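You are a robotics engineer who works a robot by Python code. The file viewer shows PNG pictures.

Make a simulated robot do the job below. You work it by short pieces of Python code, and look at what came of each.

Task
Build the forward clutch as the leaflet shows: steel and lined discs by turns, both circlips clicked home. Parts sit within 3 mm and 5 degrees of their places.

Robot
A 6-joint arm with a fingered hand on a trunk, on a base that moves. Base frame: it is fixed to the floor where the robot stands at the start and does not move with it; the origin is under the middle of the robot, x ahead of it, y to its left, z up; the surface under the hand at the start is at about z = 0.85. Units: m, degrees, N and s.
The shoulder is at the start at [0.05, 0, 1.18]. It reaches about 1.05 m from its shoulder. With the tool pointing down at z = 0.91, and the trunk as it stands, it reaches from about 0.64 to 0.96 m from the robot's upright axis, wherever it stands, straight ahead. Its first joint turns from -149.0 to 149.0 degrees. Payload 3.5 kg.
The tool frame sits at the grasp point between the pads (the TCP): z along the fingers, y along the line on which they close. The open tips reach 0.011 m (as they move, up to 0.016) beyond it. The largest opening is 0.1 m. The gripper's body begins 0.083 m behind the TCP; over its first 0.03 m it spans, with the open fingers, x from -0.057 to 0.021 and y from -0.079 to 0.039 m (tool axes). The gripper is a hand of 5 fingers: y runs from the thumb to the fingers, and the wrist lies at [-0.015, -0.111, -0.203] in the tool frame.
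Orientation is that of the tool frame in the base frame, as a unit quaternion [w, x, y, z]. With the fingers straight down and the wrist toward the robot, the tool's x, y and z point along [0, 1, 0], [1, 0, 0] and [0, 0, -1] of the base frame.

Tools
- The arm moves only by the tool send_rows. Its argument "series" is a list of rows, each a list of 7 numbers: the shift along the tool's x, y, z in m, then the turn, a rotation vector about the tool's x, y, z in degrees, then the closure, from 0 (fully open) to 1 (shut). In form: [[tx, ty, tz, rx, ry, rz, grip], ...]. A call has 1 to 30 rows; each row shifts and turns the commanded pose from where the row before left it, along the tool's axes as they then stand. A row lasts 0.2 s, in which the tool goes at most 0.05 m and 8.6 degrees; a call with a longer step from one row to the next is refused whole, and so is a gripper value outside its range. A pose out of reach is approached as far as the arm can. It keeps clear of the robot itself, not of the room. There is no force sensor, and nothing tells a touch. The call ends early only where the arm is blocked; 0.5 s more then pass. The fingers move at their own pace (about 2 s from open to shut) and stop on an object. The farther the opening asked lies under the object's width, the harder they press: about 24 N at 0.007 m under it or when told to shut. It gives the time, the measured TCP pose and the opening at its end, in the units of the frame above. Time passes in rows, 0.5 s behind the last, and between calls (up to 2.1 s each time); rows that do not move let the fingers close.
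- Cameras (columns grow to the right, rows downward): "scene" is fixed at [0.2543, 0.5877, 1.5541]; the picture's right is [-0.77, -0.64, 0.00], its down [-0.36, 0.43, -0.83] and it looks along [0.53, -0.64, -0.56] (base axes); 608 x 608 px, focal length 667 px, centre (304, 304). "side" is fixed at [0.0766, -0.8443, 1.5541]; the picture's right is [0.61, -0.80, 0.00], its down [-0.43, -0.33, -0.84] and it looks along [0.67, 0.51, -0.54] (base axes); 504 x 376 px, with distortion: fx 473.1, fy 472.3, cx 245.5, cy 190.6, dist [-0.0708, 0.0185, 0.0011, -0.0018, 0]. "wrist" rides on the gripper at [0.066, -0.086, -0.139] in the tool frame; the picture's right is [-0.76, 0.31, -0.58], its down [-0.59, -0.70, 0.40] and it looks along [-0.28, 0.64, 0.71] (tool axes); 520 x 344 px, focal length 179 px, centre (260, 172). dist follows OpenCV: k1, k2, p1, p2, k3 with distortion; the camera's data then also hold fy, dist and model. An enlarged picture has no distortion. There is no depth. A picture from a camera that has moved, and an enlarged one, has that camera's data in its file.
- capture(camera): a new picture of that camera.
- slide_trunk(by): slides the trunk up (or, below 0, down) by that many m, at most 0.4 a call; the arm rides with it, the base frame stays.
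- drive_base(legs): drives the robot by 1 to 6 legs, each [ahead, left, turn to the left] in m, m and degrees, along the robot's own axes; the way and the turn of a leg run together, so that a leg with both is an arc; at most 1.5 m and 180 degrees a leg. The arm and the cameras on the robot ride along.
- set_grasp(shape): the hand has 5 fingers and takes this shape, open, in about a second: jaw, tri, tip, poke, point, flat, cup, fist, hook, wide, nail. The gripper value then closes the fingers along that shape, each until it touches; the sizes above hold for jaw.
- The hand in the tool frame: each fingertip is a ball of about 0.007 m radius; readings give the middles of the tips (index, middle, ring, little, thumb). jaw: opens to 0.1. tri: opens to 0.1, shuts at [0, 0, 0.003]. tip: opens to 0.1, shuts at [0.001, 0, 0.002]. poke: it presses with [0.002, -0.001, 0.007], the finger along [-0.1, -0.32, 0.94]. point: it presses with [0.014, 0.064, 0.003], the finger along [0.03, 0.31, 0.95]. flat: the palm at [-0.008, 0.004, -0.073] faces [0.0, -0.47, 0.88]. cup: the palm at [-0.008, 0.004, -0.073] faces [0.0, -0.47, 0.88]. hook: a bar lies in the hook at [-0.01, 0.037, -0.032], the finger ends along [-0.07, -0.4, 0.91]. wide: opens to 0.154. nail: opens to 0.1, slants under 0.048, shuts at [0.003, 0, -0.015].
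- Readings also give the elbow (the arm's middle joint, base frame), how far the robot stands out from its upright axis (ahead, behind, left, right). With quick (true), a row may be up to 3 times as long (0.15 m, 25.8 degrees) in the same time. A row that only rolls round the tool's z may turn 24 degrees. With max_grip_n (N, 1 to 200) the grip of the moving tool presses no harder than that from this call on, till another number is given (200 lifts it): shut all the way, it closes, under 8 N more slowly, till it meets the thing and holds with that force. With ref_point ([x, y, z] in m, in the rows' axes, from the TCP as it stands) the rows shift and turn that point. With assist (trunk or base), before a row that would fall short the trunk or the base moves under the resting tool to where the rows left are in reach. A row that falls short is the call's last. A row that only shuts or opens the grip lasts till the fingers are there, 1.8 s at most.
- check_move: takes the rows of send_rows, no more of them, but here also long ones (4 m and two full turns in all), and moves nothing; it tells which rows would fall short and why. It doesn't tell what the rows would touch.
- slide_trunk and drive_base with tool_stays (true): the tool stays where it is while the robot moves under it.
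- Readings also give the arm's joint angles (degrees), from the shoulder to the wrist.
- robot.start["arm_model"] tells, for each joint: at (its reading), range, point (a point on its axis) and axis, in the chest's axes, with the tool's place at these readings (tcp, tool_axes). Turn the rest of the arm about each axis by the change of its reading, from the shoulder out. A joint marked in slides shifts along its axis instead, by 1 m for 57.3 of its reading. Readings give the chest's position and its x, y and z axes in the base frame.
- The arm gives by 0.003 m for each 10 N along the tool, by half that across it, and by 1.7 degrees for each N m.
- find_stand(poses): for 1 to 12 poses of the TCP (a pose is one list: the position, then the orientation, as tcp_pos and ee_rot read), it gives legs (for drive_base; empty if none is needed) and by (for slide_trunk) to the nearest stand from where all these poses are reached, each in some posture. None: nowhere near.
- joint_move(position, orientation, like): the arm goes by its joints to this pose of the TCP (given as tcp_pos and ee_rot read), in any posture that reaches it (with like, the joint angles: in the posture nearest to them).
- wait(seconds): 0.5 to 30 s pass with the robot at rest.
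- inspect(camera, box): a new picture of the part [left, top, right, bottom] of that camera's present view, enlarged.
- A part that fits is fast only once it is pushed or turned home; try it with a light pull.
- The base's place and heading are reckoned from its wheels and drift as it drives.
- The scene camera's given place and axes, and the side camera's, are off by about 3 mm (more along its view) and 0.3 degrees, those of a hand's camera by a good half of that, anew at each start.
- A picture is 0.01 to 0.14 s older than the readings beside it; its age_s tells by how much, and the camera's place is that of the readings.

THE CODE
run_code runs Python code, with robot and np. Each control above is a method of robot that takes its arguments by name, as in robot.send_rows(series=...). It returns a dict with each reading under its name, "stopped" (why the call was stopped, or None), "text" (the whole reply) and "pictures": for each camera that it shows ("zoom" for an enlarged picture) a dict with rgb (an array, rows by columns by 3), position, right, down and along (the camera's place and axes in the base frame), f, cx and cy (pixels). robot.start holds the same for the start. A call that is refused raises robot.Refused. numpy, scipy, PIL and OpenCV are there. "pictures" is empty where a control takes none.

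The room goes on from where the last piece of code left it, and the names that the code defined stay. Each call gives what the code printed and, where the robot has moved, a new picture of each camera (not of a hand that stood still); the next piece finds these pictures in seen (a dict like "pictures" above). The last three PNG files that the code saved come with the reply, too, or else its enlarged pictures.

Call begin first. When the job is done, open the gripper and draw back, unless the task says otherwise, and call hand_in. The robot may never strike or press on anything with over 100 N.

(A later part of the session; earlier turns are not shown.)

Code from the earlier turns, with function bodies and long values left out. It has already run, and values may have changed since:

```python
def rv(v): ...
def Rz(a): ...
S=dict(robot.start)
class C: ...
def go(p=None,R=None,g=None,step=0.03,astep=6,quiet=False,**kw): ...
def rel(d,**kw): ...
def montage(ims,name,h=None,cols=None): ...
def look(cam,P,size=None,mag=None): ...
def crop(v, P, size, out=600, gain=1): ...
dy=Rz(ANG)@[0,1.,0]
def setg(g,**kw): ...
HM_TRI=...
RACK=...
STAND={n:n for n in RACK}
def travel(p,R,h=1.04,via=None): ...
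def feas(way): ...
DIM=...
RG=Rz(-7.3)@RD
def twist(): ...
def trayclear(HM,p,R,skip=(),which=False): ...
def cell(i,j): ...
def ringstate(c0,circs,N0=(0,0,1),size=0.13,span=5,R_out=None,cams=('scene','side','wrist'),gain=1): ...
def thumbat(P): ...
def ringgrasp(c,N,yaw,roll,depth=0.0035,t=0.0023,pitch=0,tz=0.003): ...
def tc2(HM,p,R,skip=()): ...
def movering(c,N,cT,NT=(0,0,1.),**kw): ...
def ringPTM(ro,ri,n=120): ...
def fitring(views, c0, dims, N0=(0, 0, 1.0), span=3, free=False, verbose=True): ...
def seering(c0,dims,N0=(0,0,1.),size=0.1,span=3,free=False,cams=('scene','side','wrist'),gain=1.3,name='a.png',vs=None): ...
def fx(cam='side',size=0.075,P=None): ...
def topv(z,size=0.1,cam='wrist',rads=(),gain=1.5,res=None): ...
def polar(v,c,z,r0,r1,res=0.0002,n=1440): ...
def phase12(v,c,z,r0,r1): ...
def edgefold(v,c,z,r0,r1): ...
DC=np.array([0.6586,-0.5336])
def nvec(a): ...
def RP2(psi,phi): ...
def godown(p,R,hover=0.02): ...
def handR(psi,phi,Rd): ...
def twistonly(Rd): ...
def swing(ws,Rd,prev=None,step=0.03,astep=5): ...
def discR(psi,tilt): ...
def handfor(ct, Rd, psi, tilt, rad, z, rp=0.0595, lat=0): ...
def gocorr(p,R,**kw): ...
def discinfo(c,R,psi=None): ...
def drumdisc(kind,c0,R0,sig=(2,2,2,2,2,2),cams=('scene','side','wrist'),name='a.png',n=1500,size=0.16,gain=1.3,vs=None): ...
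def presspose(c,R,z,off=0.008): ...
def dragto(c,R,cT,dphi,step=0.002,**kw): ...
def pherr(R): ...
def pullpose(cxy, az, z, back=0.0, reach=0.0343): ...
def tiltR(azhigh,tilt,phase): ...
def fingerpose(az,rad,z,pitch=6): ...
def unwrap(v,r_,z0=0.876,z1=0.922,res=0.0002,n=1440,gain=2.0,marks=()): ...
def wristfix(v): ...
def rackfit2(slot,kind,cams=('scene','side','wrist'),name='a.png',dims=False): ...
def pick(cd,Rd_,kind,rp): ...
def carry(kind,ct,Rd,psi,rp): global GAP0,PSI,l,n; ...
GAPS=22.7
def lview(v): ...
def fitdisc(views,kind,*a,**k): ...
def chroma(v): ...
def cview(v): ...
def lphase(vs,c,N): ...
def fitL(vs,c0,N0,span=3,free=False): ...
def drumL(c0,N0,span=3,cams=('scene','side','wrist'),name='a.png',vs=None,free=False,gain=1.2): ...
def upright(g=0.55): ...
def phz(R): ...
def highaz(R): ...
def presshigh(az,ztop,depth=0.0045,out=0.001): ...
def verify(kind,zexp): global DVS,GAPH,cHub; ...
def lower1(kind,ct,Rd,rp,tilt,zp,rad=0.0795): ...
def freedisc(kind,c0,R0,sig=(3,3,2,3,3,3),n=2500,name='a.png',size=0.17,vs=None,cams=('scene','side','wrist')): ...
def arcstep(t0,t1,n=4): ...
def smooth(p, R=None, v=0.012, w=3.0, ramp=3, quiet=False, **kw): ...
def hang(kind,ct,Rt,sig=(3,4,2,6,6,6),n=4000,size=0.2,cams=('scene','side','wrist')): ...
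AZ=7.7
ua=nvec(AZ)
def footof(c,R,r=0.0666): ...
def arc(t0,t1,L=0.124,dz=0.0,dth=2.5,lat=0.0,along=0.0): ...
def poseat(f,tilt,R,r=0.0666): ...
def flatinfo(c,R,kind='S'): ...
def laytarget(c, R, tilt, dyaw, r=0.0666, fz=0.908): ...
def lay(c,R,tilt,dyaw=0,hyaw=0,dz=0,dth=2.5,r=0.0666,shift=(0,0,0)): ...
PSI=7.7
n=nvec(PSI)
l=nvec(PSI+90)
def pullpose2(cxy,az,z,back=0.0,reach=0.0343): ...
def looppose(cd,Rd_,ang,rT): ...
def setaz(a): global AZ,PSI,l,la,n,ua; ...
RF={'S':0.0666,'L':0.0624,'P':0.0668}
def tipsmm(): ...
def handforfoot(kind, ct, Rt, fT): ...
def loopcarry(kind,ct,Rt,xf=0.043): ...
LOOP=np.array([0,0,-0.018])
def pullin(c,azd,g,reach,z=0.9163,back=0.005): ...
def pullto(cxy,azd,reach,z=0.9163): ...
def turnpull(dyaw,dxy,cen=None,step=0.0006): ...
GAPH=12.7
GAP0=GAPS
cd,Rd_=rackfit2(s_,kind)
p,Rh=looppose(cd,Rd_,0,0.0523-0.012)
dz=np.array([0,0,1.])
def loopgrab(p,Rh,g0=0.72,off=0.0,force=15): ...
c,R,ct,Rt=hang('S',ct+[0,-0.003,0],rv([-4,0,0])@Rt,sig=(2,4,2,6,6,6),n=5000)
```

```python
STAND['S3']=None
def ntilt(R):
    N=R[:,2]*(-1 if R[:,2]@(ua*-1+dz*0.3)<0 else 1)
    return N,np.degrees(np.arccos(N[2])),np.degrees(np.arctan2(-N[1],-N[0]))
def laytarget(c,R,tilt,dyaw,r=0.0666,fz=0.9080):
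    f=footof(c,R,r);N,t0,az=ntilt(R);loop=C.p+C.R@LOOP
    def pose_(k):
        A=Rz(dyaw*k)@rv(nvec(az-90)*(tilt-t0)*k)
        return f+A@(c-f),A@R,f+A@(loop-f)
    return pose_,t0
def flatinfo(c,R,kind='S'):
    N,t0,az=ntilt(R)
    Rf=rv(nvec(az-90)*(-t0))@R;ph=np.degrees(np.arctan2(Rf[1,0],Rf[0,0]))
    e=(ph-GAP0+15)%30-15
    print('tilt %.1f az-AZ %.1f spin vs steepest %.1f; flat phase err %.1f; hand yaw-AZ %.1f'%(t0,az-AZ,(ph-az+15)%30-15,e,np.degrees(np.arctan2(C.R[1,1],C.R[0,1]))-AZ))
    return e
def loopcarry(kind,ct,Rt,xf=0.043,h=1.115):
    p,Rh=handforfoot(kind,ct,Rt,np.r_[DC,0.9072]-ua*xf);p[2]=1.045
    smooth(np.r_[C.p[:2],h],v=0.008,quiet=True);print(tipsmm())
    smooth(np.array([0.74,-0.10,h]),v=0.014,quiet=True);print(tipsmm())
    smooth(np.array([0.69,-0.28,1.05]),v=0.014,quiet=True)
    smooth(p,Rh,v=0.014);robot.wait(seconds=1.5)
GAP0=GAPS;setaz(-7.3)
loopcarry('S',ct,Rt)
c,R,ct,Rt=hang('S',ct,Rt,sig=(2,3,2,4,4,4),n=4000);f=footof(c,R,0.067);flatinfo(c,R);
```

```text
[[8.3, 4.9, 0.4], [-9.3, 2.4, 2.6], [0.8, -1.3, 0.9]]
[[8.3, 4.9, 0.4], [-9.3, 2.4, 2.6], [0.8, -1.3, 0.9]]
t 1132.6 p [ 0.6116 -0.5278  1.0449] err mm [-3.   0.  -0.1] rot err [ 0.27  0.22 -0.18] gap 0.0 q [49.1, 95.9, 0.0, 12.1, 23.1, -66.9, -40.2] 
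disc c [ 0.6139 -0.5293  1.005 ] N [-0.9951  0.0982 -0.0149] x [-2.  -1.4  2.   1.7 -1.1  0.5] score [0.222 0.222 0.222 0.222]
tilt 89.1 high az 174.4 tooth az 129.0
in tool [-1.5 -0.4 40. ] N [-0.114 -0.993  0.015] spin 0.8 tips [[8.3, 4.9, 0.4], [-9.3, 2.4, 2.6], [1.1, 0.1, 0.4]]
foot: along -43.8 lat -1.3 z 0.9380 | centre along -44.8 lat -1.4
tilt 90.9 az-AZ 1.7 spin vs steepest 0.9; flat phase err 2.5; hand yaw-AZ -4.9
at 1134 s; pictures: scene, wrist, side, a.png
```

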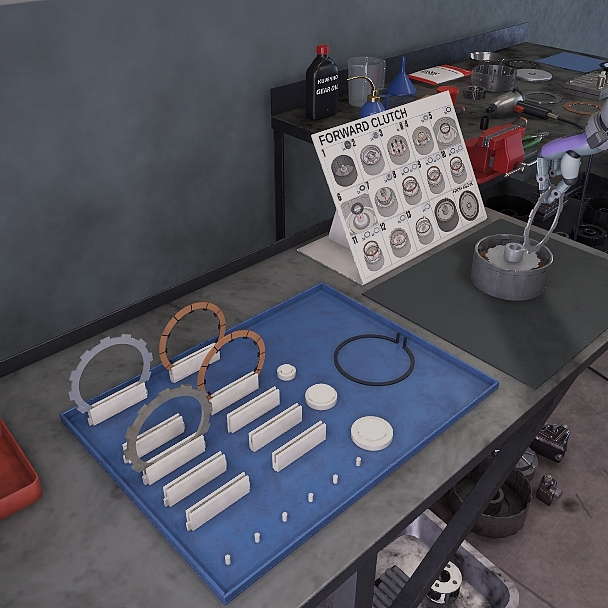

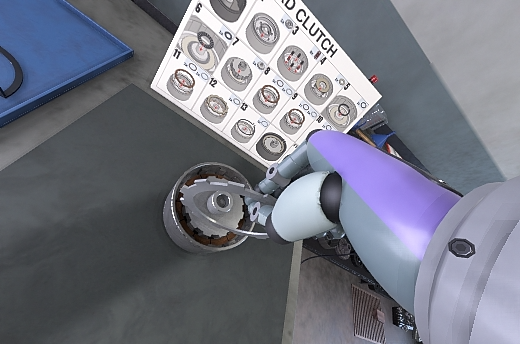

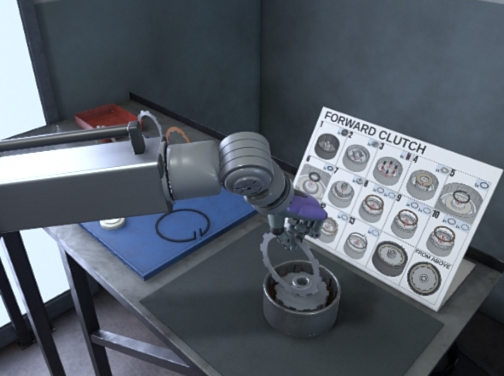

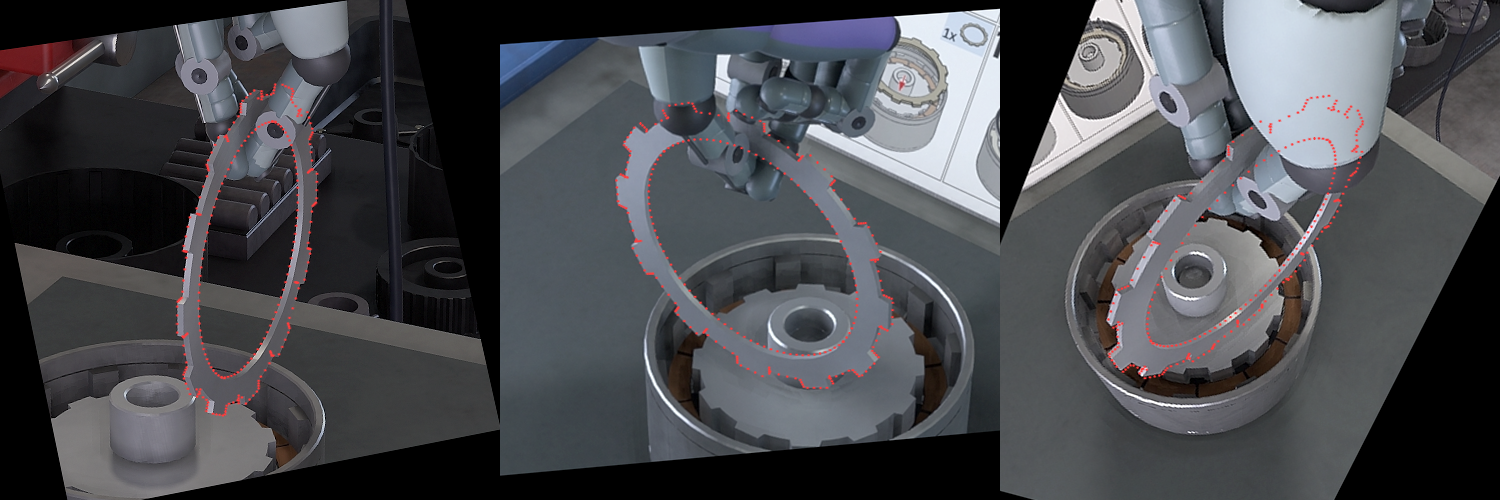

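```python
def standlean(kind,c,R,xf=0.043,dyaw=0,extra=0.001,to=55,rf=0.067,fz=0.9072,ease=8):
    global LOOP
    f=footof(c,R,rf);fT=np.r_[DC,fz]-ua*xf;A=Rz(dyaw)
    smooth(fT+A@(C.p-f)+[0,0,0.004],A@C.R,v=0.005,quiet=True)
    rel([0,0,-0.004-extra],step=0.0015,quiet=True)
    c=fT+A@(c-f);R=A@R
    LOOP=np.array([0,0,-0.019])
    cg,Rg=lay(c,R,72,r=rf,dth=2)
    if ease: setg(1.0,max_grip_n=ease)
    print(tipsmm())
    cg,Rg=lay(cg,Rg,to,r=rf)
    c,R,ct,Rt=hang(kind,C.R.T@(cg-C.p),C.R.T@Rg,sig=(3,3,2,4,4,4),n=5000);f=footof(c,R,rf);flatinfo(c,R)
    return c,R,ct,Rt
c,R,ct,Rt=standlean('S',c,R,dyaw=-2.5)
```

```text
foot: along -43.8 lat -1.3 z 0.9380 | centre along -44.8 lat -1.4
foot: along -43.0 lat 0.0 z 0.9072 | centre along -44.0 lat 0.0
t 1139.8 p [ 0.6527 -0.5315  1.0073] err mm [-3.   0.8  0.6] rot err [ 0.5   0.1  -0.21] gap 0.0 q [46.5, 92.5, 0.0, 13.4, 21.2, -61.8, -36.5] 
[[8.5, 4.6, 2.4], [-9.3, 2.4, 2.6], [1.2, -1.5, 0.9]]
foot: along -43.0 lat -0.0 z 0.9072 | centre along -22.3 lat -0.3
t 1142.6 p [ 0.6862 -0.5379  0.9897] err mm [-2.1 -0.9 -0.1] rot err [ 0.5   0.1  -0.21] gap 0.0 q [45.0, 91.1, 0.0, 14.9, 20.6, -59.9, -35.4] 
disc c [ 0.6544 -0.5336  0.9626] N [-0.8128  0.0689  0.5785] x [ 0.7  0.   0.   2.8  0.4 -0.1] score [0.261 0.261 0.261 0.261]
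tilt 54.7 high az -4.8 tooth az -6.7
in tool [ -5.3 -33.7  27.2] N [-0.139 -0.804 -0.578] spin 5.6 tips [[8.7, 5.1, 0.9], [-9.3, 2.4, 2.6], [1.2, -1.5, 0.9]]
foot: along -42.9 lat -2.2 z 0.9080 | centre along -4.2 lat -0.5
tilt 54.7 az-AZ 2.5 spin vs steepest -1.1; flat phase err 1.4; hand yaw-AZ -7.4
at 1143 s; pictures: scene, wrist, side, a.png
```

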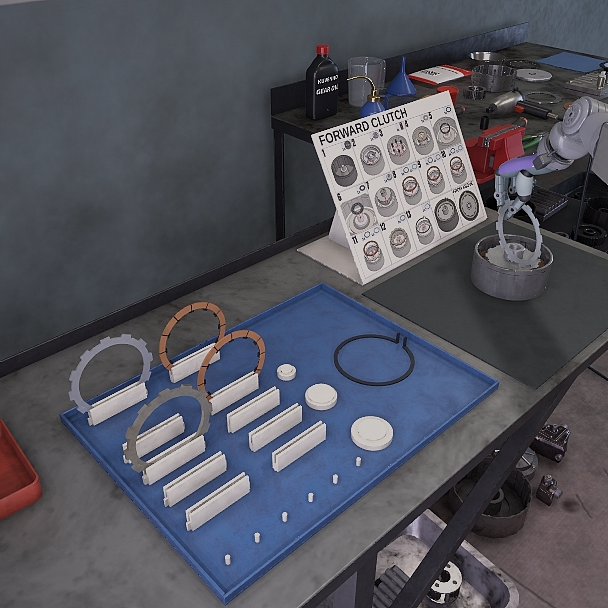

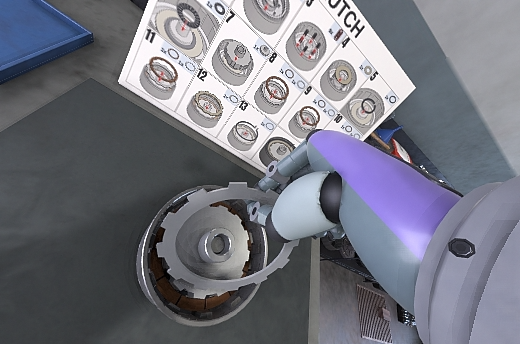

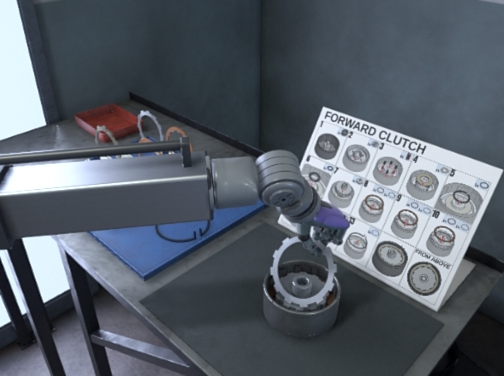

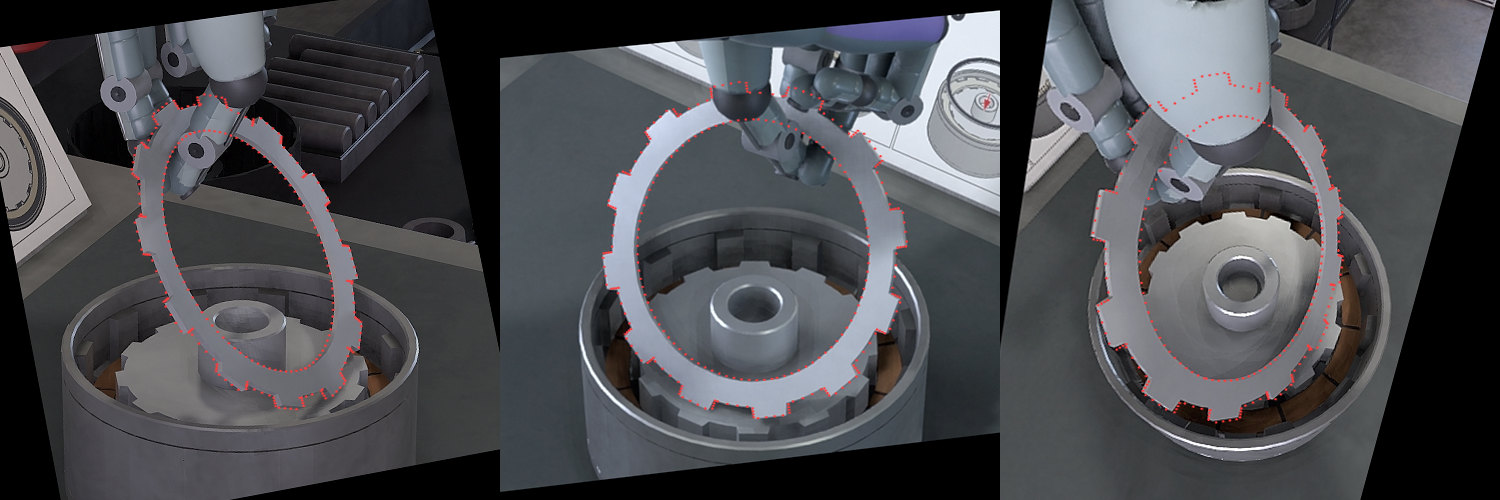

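```python
cg,Rg=lay(c,R,33,r=0.067,dyaw=-1.5)
c,R,ct,Rt=hang('S',C.R.T@(cg-C.p),C.R.T@Rg,sig=(3,3,2,4,4,4),n=4000);f=footof(c,R,0.067);flatinfo(c,R);
```

```text
foot: along -42.9 lat -2.2 z 0.9080 | centre along -4.2 lat -0.5
t 1145.3 p [ 0.7167 -0.5418  0.9552] err mm [-3.3  0.6 -0.6] rot err [ 0.34  0.12 -0.14] gap 0.0 q [43.6, 88.6, 0.0, 16.4, 20.4, -57.0, -34.9] 
disc c [ 0.6686 -0.5363  0.9455] N [-0.5497 -0.1042  0.8288] x [-1.9 -0.2  2.5  9.9  0.3  0.4] score [0.263 0.263 0.263 0.263]
tilt 34.0 high az 10.7 tooth az -7.1
in tool [ -7.1 -51.2  10.3] N [-0.24  -0.505 -0.829] spin 11.5 tips [[9.2, 6.1, 2.6], [-9.5, 2.3, 3.9], [1.0, -2.1, 2.2]]
foot: along -42.5 lat -18.6 z 0.9080 | centre along 10.3 lat -1.4
tilt 34.0 az-AZ 18.0 spin vs steepest -15.0; flat phase err 3.1; hand yaw-AZ -7.4
at 1145 s; pictures: scene, wrist, side, a.png
```

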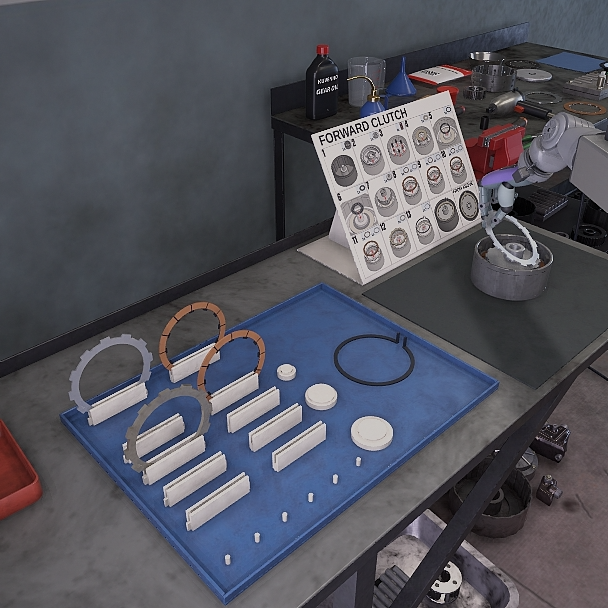

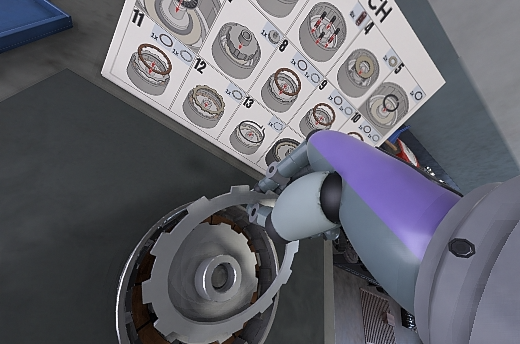

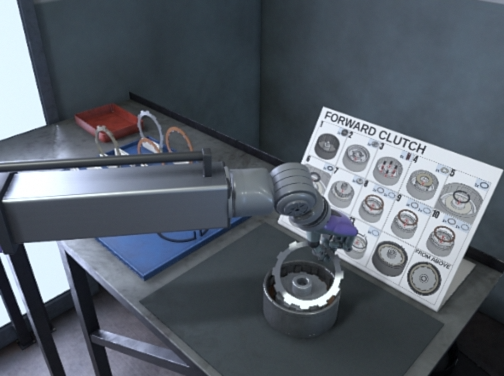

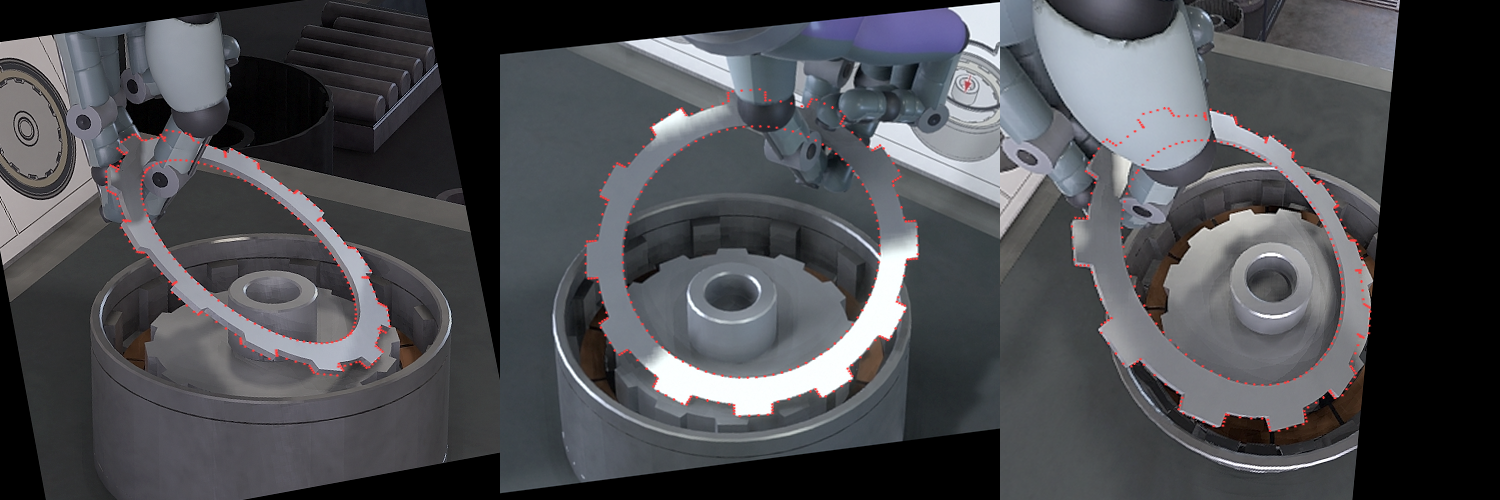

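```python
def release(kind,c,R,rf=0.067,dyaw=0,hyaw=0,shift=(0,0,0),ztcp=0.9342):
    N,t0,az=ntilt(R);pose_,_=laytarget(c,R,t0-20,0,rf)
    ks=np.linspace(0,1.5,151);k=ks[np.argmin([abs((pose_(k)[2]-C.R@LOOP)[2]-ztcp) for k in ks])]
    cg,Rg=lay(c,R,t0-20*k,r=rf,hyaw=hyaw,dyaw=dyaw,shift=shift);print('tilt',t0-20*k,C.p)
    for g in (0.96,0.92,0.88,0.84):
        t=setg(g);t=np.array(robot.wait(seconds=0.5)['fingertips']);print(g,(t[[0,1,4]]*1000).round(1).tolist())
        if t[4,1]<-0.0135: break
    rel([0,0,0.03],step=0.005,quiet=True)
    return poseat(footof(cg,Rg,rf),10.5,Rg,rf)
cg,Rg=release('S',c,R,dyaw=-2,hyaw=-2)
c,R=drumdisc('S',cg-n*0.003,Rg,sig=(5,3,1.5,3,3,3),n=6000)
```

```text
foot: along -42.5 lat -18.6 z 0.9080 | centre along 10.3 lat -1.4
foot: along -42.5 lat -18.6 z 0.9080 | centre along 10.3 lat -1.4
t 1147.0 p [ 0.728  -0.544   0.9348] err mm [-2.9  0.4  0.6] rot err [ 0.46  0.34 -0.18] gap 0.0 q [42.9, 87.0, 0.0, 16.9, 19.1, -54.8, -32.6] 
tilt 22.823996799409883 [ 0.7309 -0.5444  0.9342]
0.96 [[8.2, 10.2, 1.8], [-10.0, 6.3, 3.3], [1.7, -4.4, 1.6]]
0.92 [[9.5, 10.7, 3.6], [-9.7, 7.7, 4.4], [0.8, -7.6, 2.0]]
0.88 [[7.8, 13.7, 3.7], [-8.7, 12.9, 3.7], [0.8, -14.0, 2.6]]
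foot: along -42.5 lat -18.6 z 0.9080 | centre along 16.8 lat -1.6
disc c [ 0.6711 -0.5364  0.9199] N [-0.1673  0.0658  0.9837] x [-5.1 -0.6  0.6 -5.7  0.2  0.3] score [0.26 0.26 0.26 0.26]
disc: d 12.7 lat -1.2 z 0.9199 tilt(near up) 10.0 roll -2.5 phase err 1.2 (az -6.1)
at 1153 s; pictures: scene, wrist, side, a.png
```

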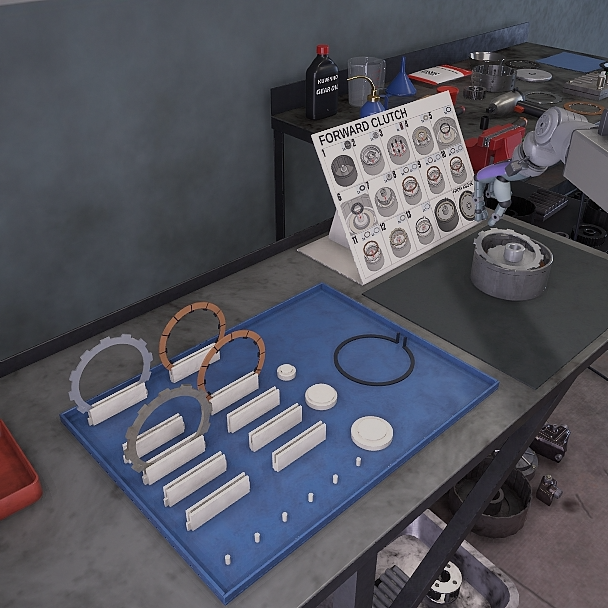

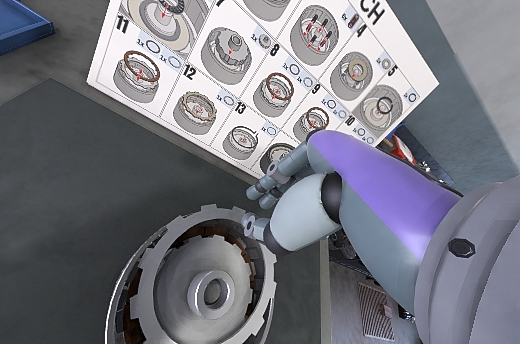

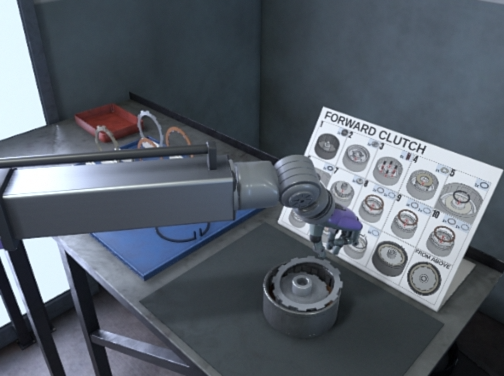

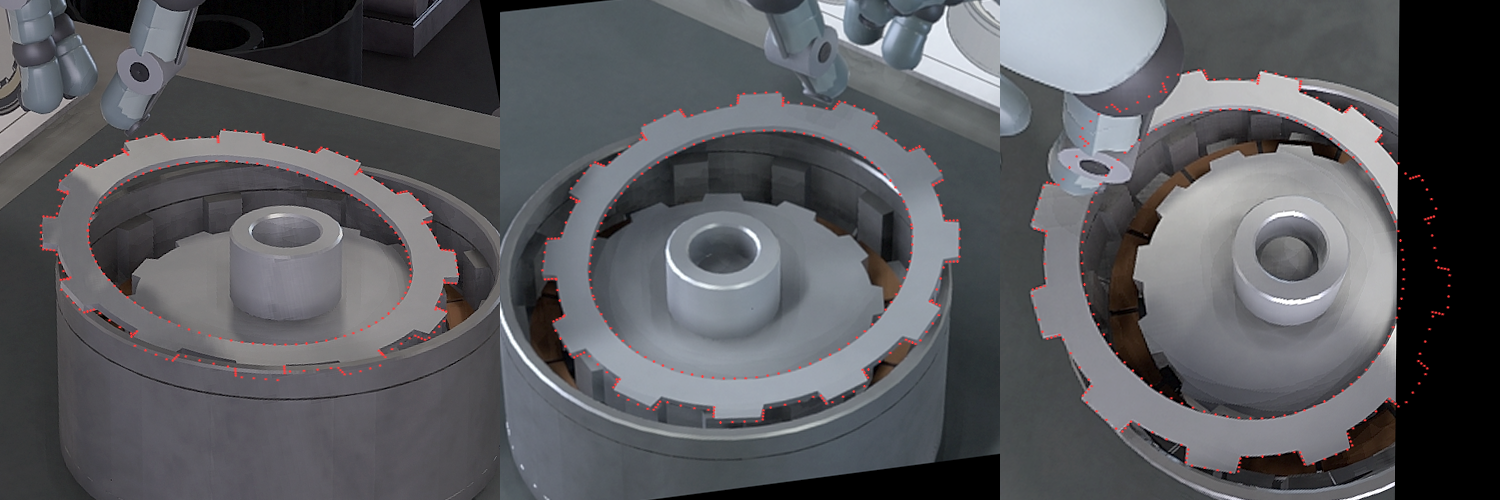

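```python
pullin(c,PSI+pherr(R),0.55,0.0343,z=0.9160)
pullto(DC+n[:2]*0.003,PSI-0.3,0.0343,z=0.9158)
c,R=drumdisc('S',np.r_[DC+n[:2]*0.004,0.917],Rz(-1)@R,sig=(2,2,3,3,3,2),n=4000)
```

```text
t 1161.5 p [ 0.6303 -0.5295  0.9196] err mm [-3.9  0.7  0.4] rot err [-0.03  0.43 -0.11] gap 0.0453 q [36.5, 85.3, 0.0, 12.8, -32.2, -64.3, 61.1] 
disc c [ 0.6626 -0.5332  0.9173] N [-0.1574  0.0226  0.9873] x [-0.1  0.9  0.4  2.7  0.9 -0.1] score [0.225 0.225 0.225 0.225]
disc: d 3.9 lat 0.9 z 0.9173 tilt(near up) 9.1 roll -0.1 phase err 0.0 (az -7.3)
at 1162 s; pictures: scene, wrist, side, a.png
```

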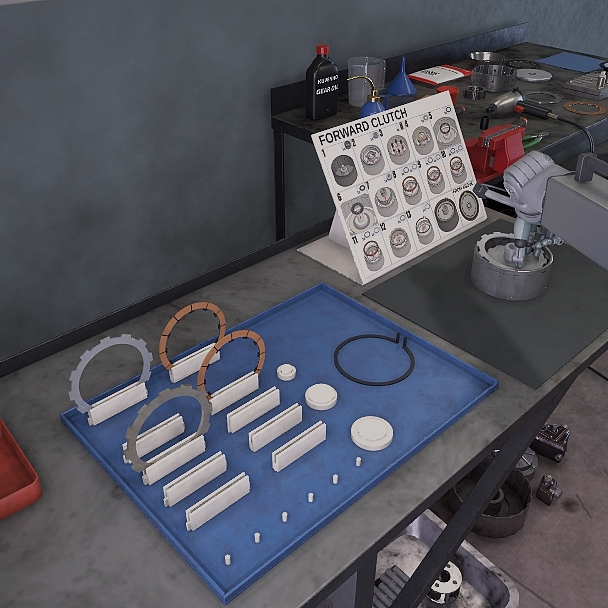

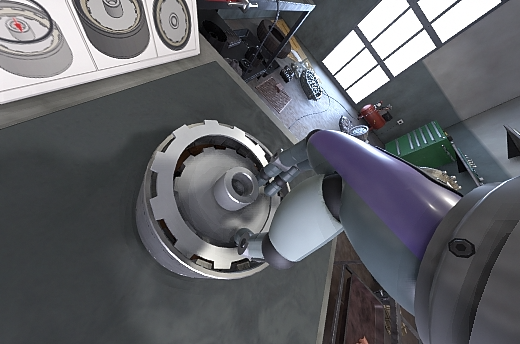

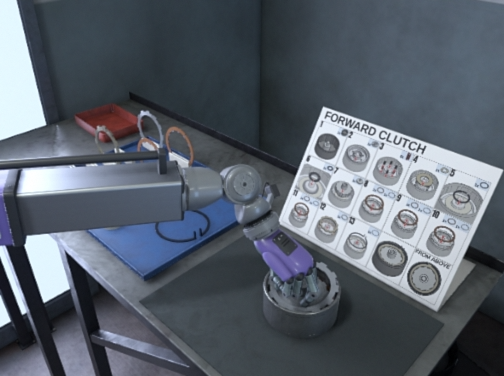

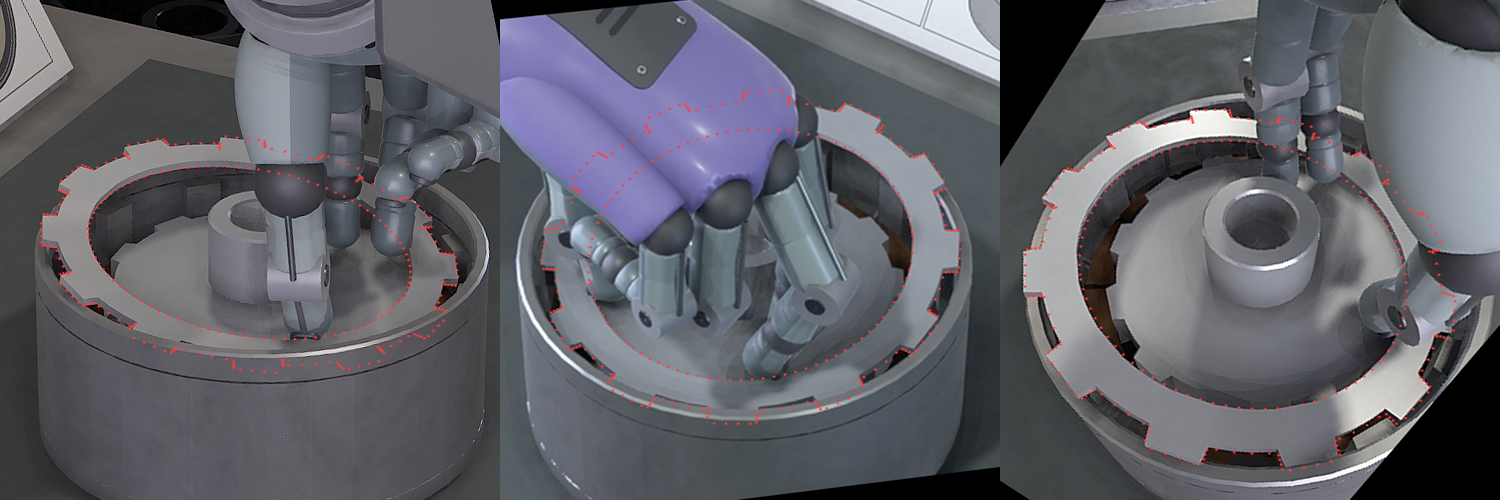

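```python
def lastpull(d,lat):
    go(C.p-n*d-l*lat,step=0.0007)
    robot.wait(seconds=0.5)
    rel(n*0.004+[0,0,0.002],step=0.002,quiet=True)
    rel([0,0,0.04],step=0.008,quiet=True)
    vs=[look(k_,np.r_[DC,0.905],0.16) for k_ in ('scene','side','wrist')]
    montage([crop(v,np.r_[DC,0.905],0.16,500,1.4) for v in vs],'b.png');return vs
vs=lastpull(0.0044,0.0008)
```

```text
t 1163.1 p [ 0.6274 -0.5307  0.9188] err mm [-2.3 -0.3 -0.4] rot err [-0.03  0.43 -0.11] gap 0.0453 q [36.7, 85.3, 0.0, 12.6, -32.1, -64.2, 60.8]
at 1166 s; pictures: scene, wrist, side, b.png
```

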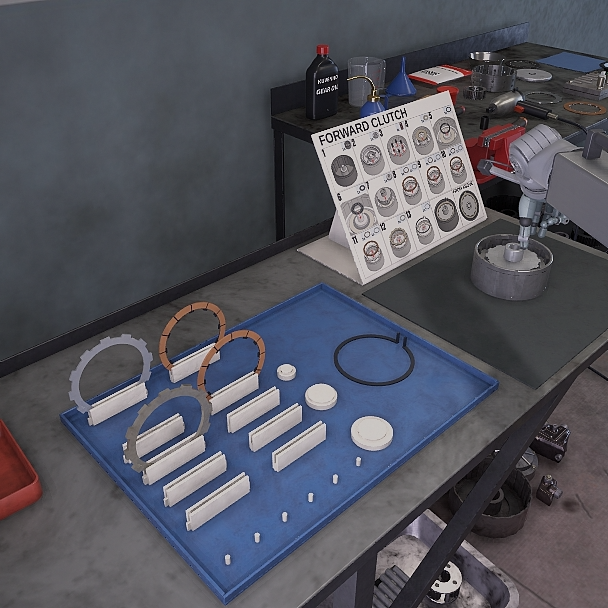

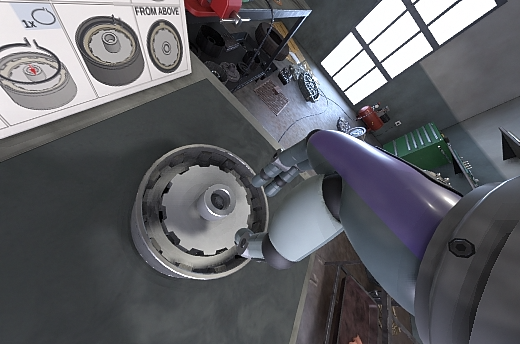

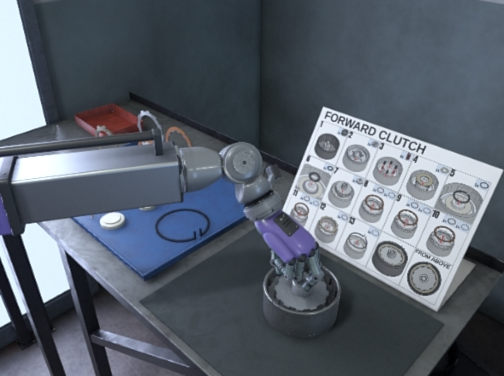

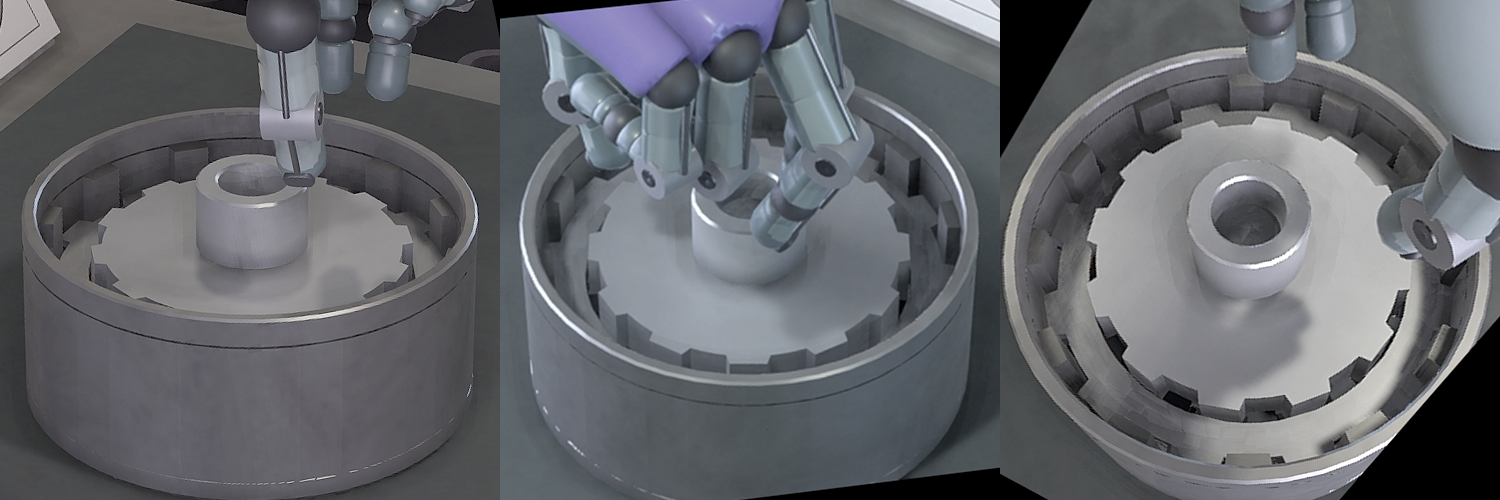

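```python
c,R=verify('S',0.896)
```

```text
locate n 8 res 0.19 tool-cmd mm [-3.45 -0.09 -0.38] deg [ 0.28 -0.05 -0.03]
fit c [ 0.6579 -0.5339  0.9307] N [-0.0026 -0.0013  1.    ] tilt deg 0.17 score [0.243 0.243 0.243 0.243 0.243]
fit c [ 0.6587 -0.5337  0.9202] N [0. 0. 1.] tilt deg 0.0 score [0.262 0.262 0.262 0.262 0.262]
hub phase -2.3020752720238193 0.3856445633178248
disc c [ 0.6581 -0.5335  0.8951] N [-0.0036  0.0042  1.    ] x [ 0.5 -0.  -0.9  0.2  0.2  0.6] score [0.168 0.168 0.168 0.167]
disc: d -0.5 lat 0.0 z 0.8951 tilt(near up) 0.2 roll -0.2 phase err 0.6 (az 173.3)
wrist fix [ 0.19 -0.15  0.99]
at 1169 s; pictures: scene, wrist, side, a.png, b.png
```

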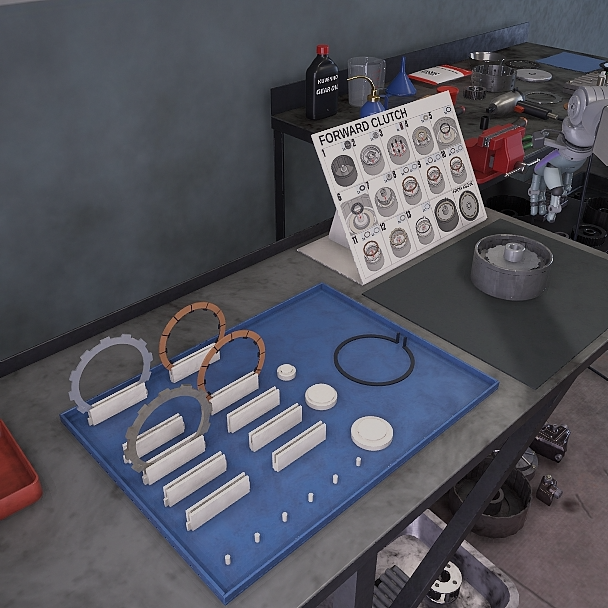

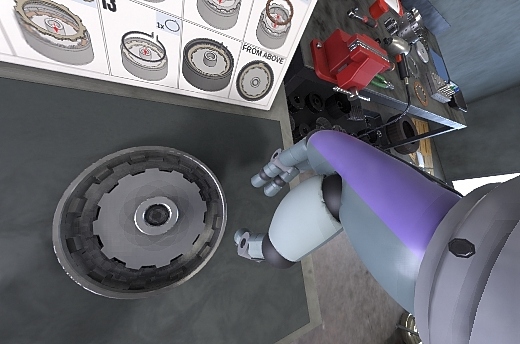

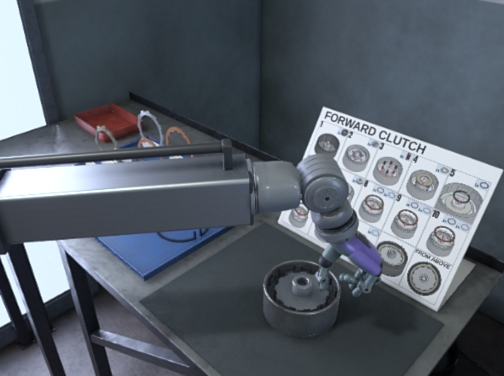

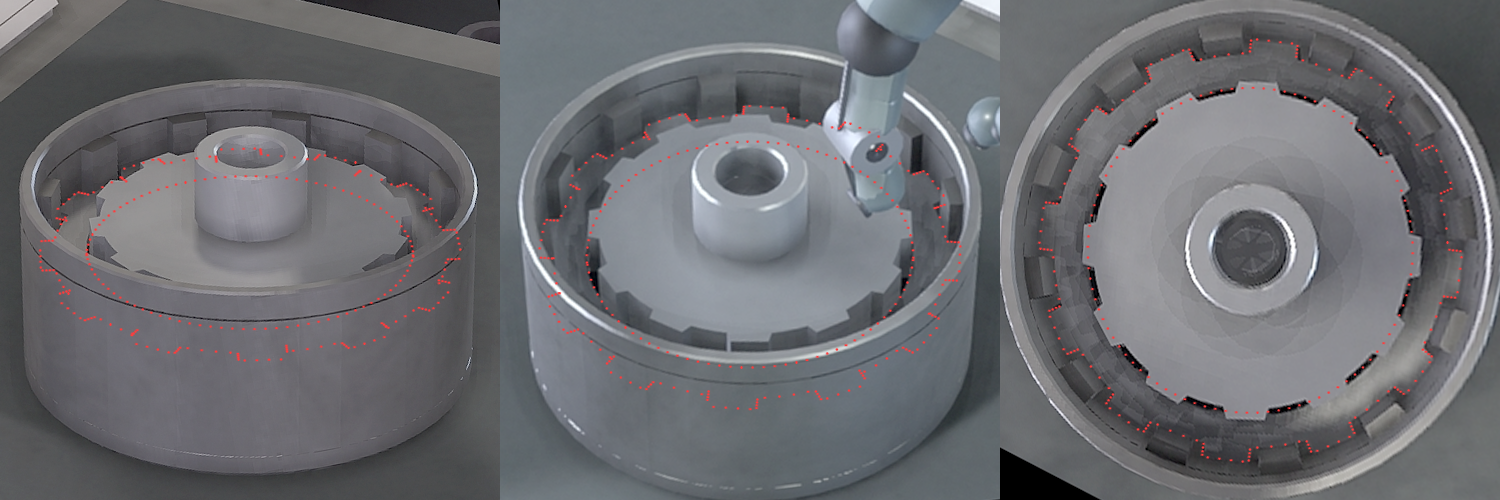

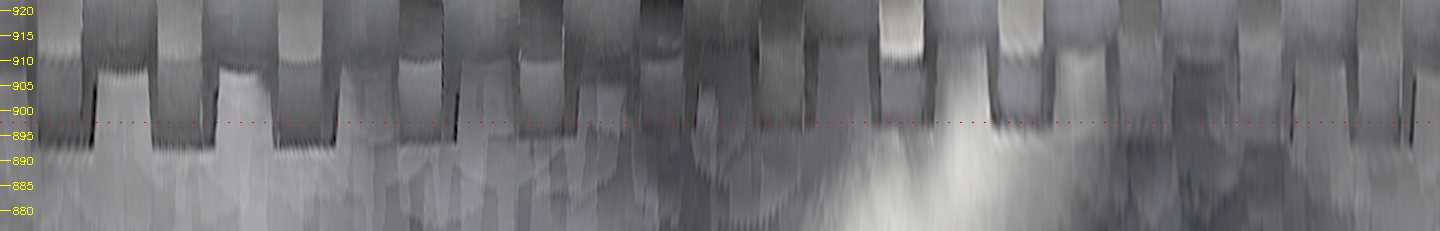

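```python
s_='L3';kind='L'
rel([0,0,max(0.002,1.02-C.p[2])],g=0.75,step=0.02,quiet=True)
travel(np.r_[RACK[s_],1.03]+dy*-0.02,RG,h=1.045)
cd,Rd_=rackfit2(s_,kind)
ph=np.degrees(np.arctan2(Rd_[:,0]@dy,Rd_[2,0]));ang=(ph%30)-15 if (ph%30)>15 else (ph%30)+15
ang=(ph+15)%30
p,Rh=looppose(cd,Rd_,ang,0.0523-0.012)
print(ang,p,[tc2(HM_TRI,p+[0,0,h],Rh,skip=(s_,)) for h in (0,0.02)],feas([(p+[0,0,0.05],Rh),(p,Rh)]))
```

```text
disc c [0.8281 0.0592 0.9174] N [-0.9917  0.1286  0.0027] x [ 0.4 -2.2 -0.8 -0.1  0.2 -3.7] score [0.251 0.251 0.251 0.251]
phase -3.4939142683253612 lean 0.15345513884173606
11.506085731674638 [0.8292 0.0671 0.9569] [('L4', np.float64(54.0)), ('L4', np.float64(60.4))] ok
at 1176 s; pictures: scene, wrist, side, a.png
```

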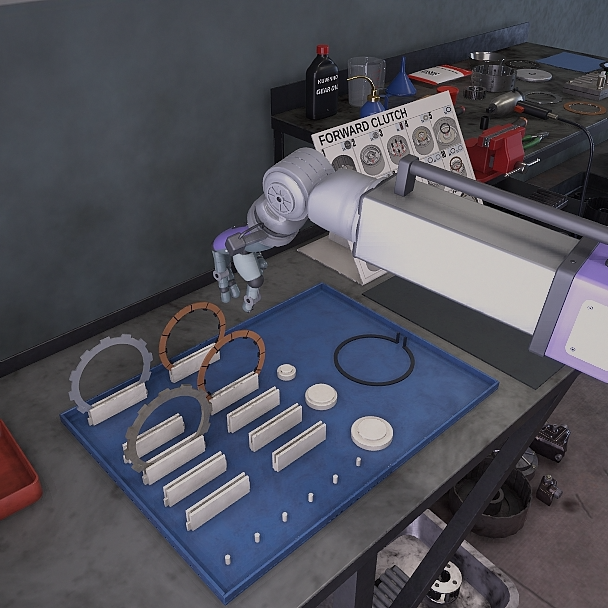

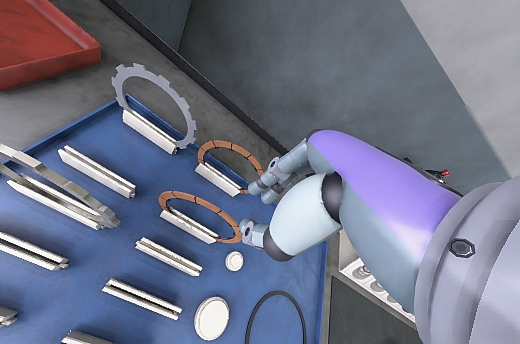

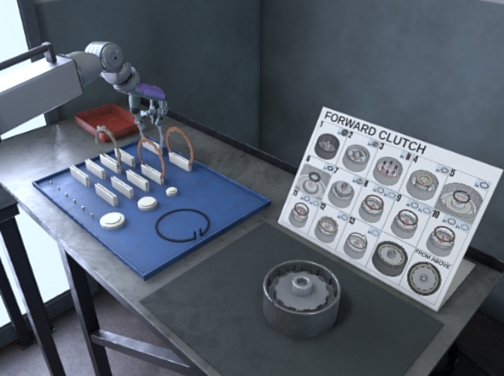

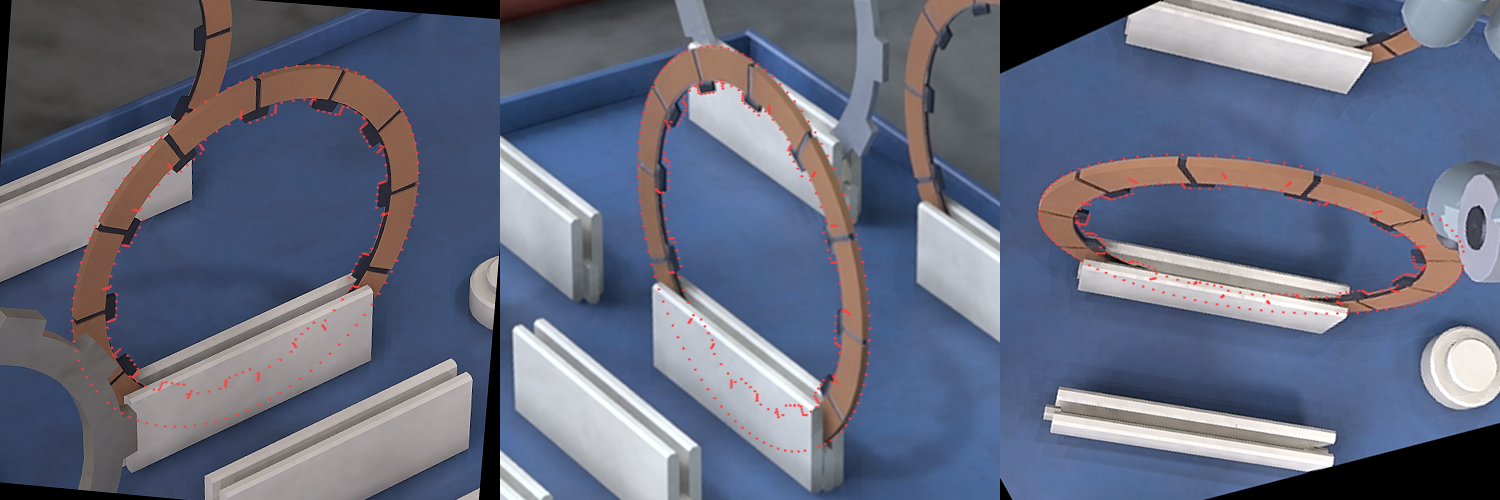

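```python
def grabL(cd,Rd_,ang=13.0):
    p,Rh=looppose(cd,Rd_,ang,0.0523-0.012)
    loopgrab(p,Rh,g0=0.75,force=15)
    pU,RU=looppose(cd,Rd_,0,0.0523-0.012);e=C.p-p
    smooth(pU+e+[0,0,0.010],RU,v=0.003,w=2,quiet=True);print(tipsmm())
    smooth(C.p+[0,0,0.032],v=0.005)
    robot.wait(seconds=1.5)
    return hang('L',np.array([-0.001,-0.004,0.038]),rv([-4,0,0])@Rh.T@Rd_,sig=(3,5,2,6,6,6),n=7000)
c,R,ct,Rt=grabL(cd,Rd_)
```

```text
t 1180.8 p [0.8283 0.0679 0.9571] err mm [-1.7 -0.5  2.2] rot err [0.14 0.33 0.09] gap 0.0221 q [-9.4, 88.3, 0.0, 11.5, -24.2, -56.9, 20.0] 
[[8.3, 7.0, 2.1], [-8.7, 4.0, 3.7], [0.3, -5.5, 2.8]]
[[7.9, 5.0, 1.3], [-7.2, 2.3, 3.6], [2.5, -1.9, 2.0]]
[[8.6, 4.2, 1.7], [-10.0, -1.0, 1.8], [0.7, 0.5, 0.8]]
t 1188.7 p [0.8281 0.0586 0.9988] err mm [-0.8 -0.8  0.8] rot err [-0.06  0.42 -0.31] gap 0.0 q [-4.9, 92.1, 0.0, 10.8, -8.9, -56.6, 15.0] 
disc c [0.8237 0.0582 0.9611] N [-0.9579  0.282   0.0541] x [  1.4  -0.5   0.8 -11.    4.5   2.6] score [0.238 0.238 0.238 0.238]
tilt 86.9 high az -16.4 tooth az -94.2
in tool [-1.8 -4.9 36.9] N [ 0.156 -0.986 -0.051] spin -14.3 tips [[8.9, 5.7, 2.2], [-8.7, -0.4, 1.9], [1.1, -1.8, 1.2]]
at 1190 s; pictures: scene, wrist, side, a.png
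```

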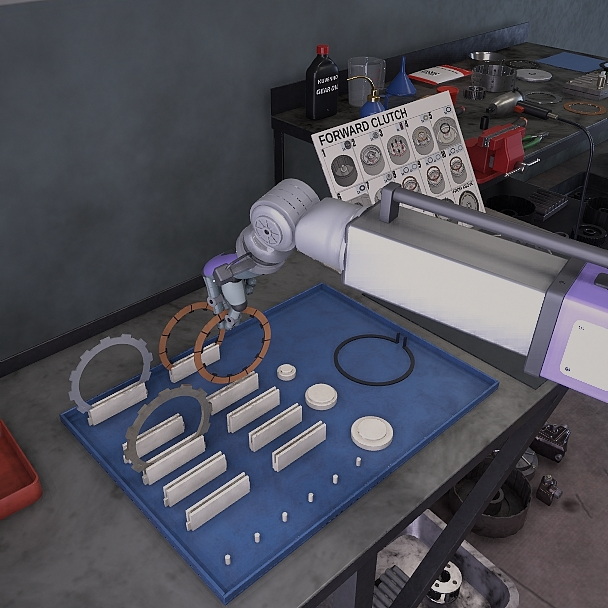

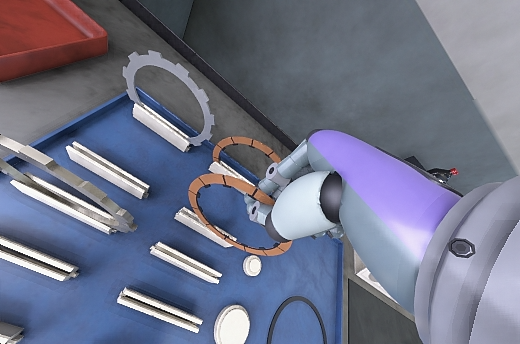

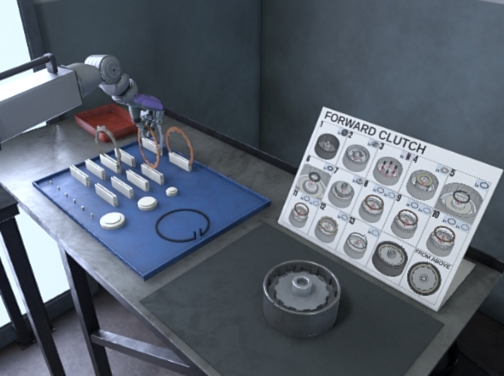

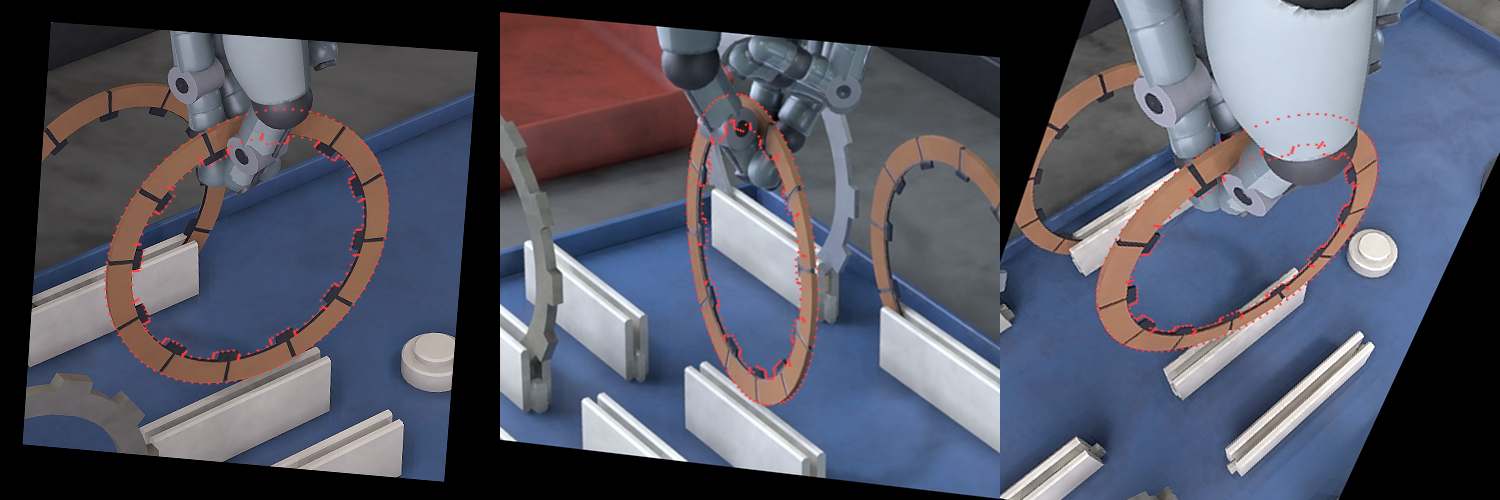

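```python
STAND['L3']=None
GAP0=GAPH;setaz(GAPH-15)
loopcarry('L',ct,Rt,h=1.06)
c,R,ct,Rt=hang('L',ct,Rt,sig=(2,3,2,4,4,4),n=5000);f=footof(c,R,RF['L']);flatinfo(c,R);
```

```text
[[8.9, 5.7, 2.2], [-8.7, -0.4, 1.9], [1.1, -1.8, 1.2]]
[[8.9, 5.7, 2.2], [-8.7, -0.4, 1.9], [1.1, -1.8, 1.2]]
t 1205.1 p [ 0.6203 -0.5299  1.045 ] err mm [-3.2 -0.3  0. ] rot err [ 0.48  0.19 -0.23] gap 0.0 q [50.4, 95.4, 0.0, 14.2, 31.4, -75.8, -59.2] 
disc c [ 0.6156 -0.5328  1.0046] N [-0.9953  0.0731  0.0628] x [-3.4 -1.9  3.  -2.1  0.2  1.3] score [0.219 0.219 0.218 0.217]
tilt 86.4 high az -4.2 tooth az -78.6
in tool [-2.3 -8.2 40.4] N [ 0.189 -0.98  -0.063] spin -13.1 tips [[9.4, 6.9, 2.5], [-9.9, -1.0, 1.3], [0.6, -1.1, 2.0]]
foot: along -46.9 lat -0.8 z 0.9423 | centre along -43.0 lat -1.0
tilt 86.4 az-AZ -1.9 spin vs steepest -12.7; flat phase err 0.4; hand yaw-AZ 9.0
at 1207 s; pictures: scene, wrist, side, a.png
```

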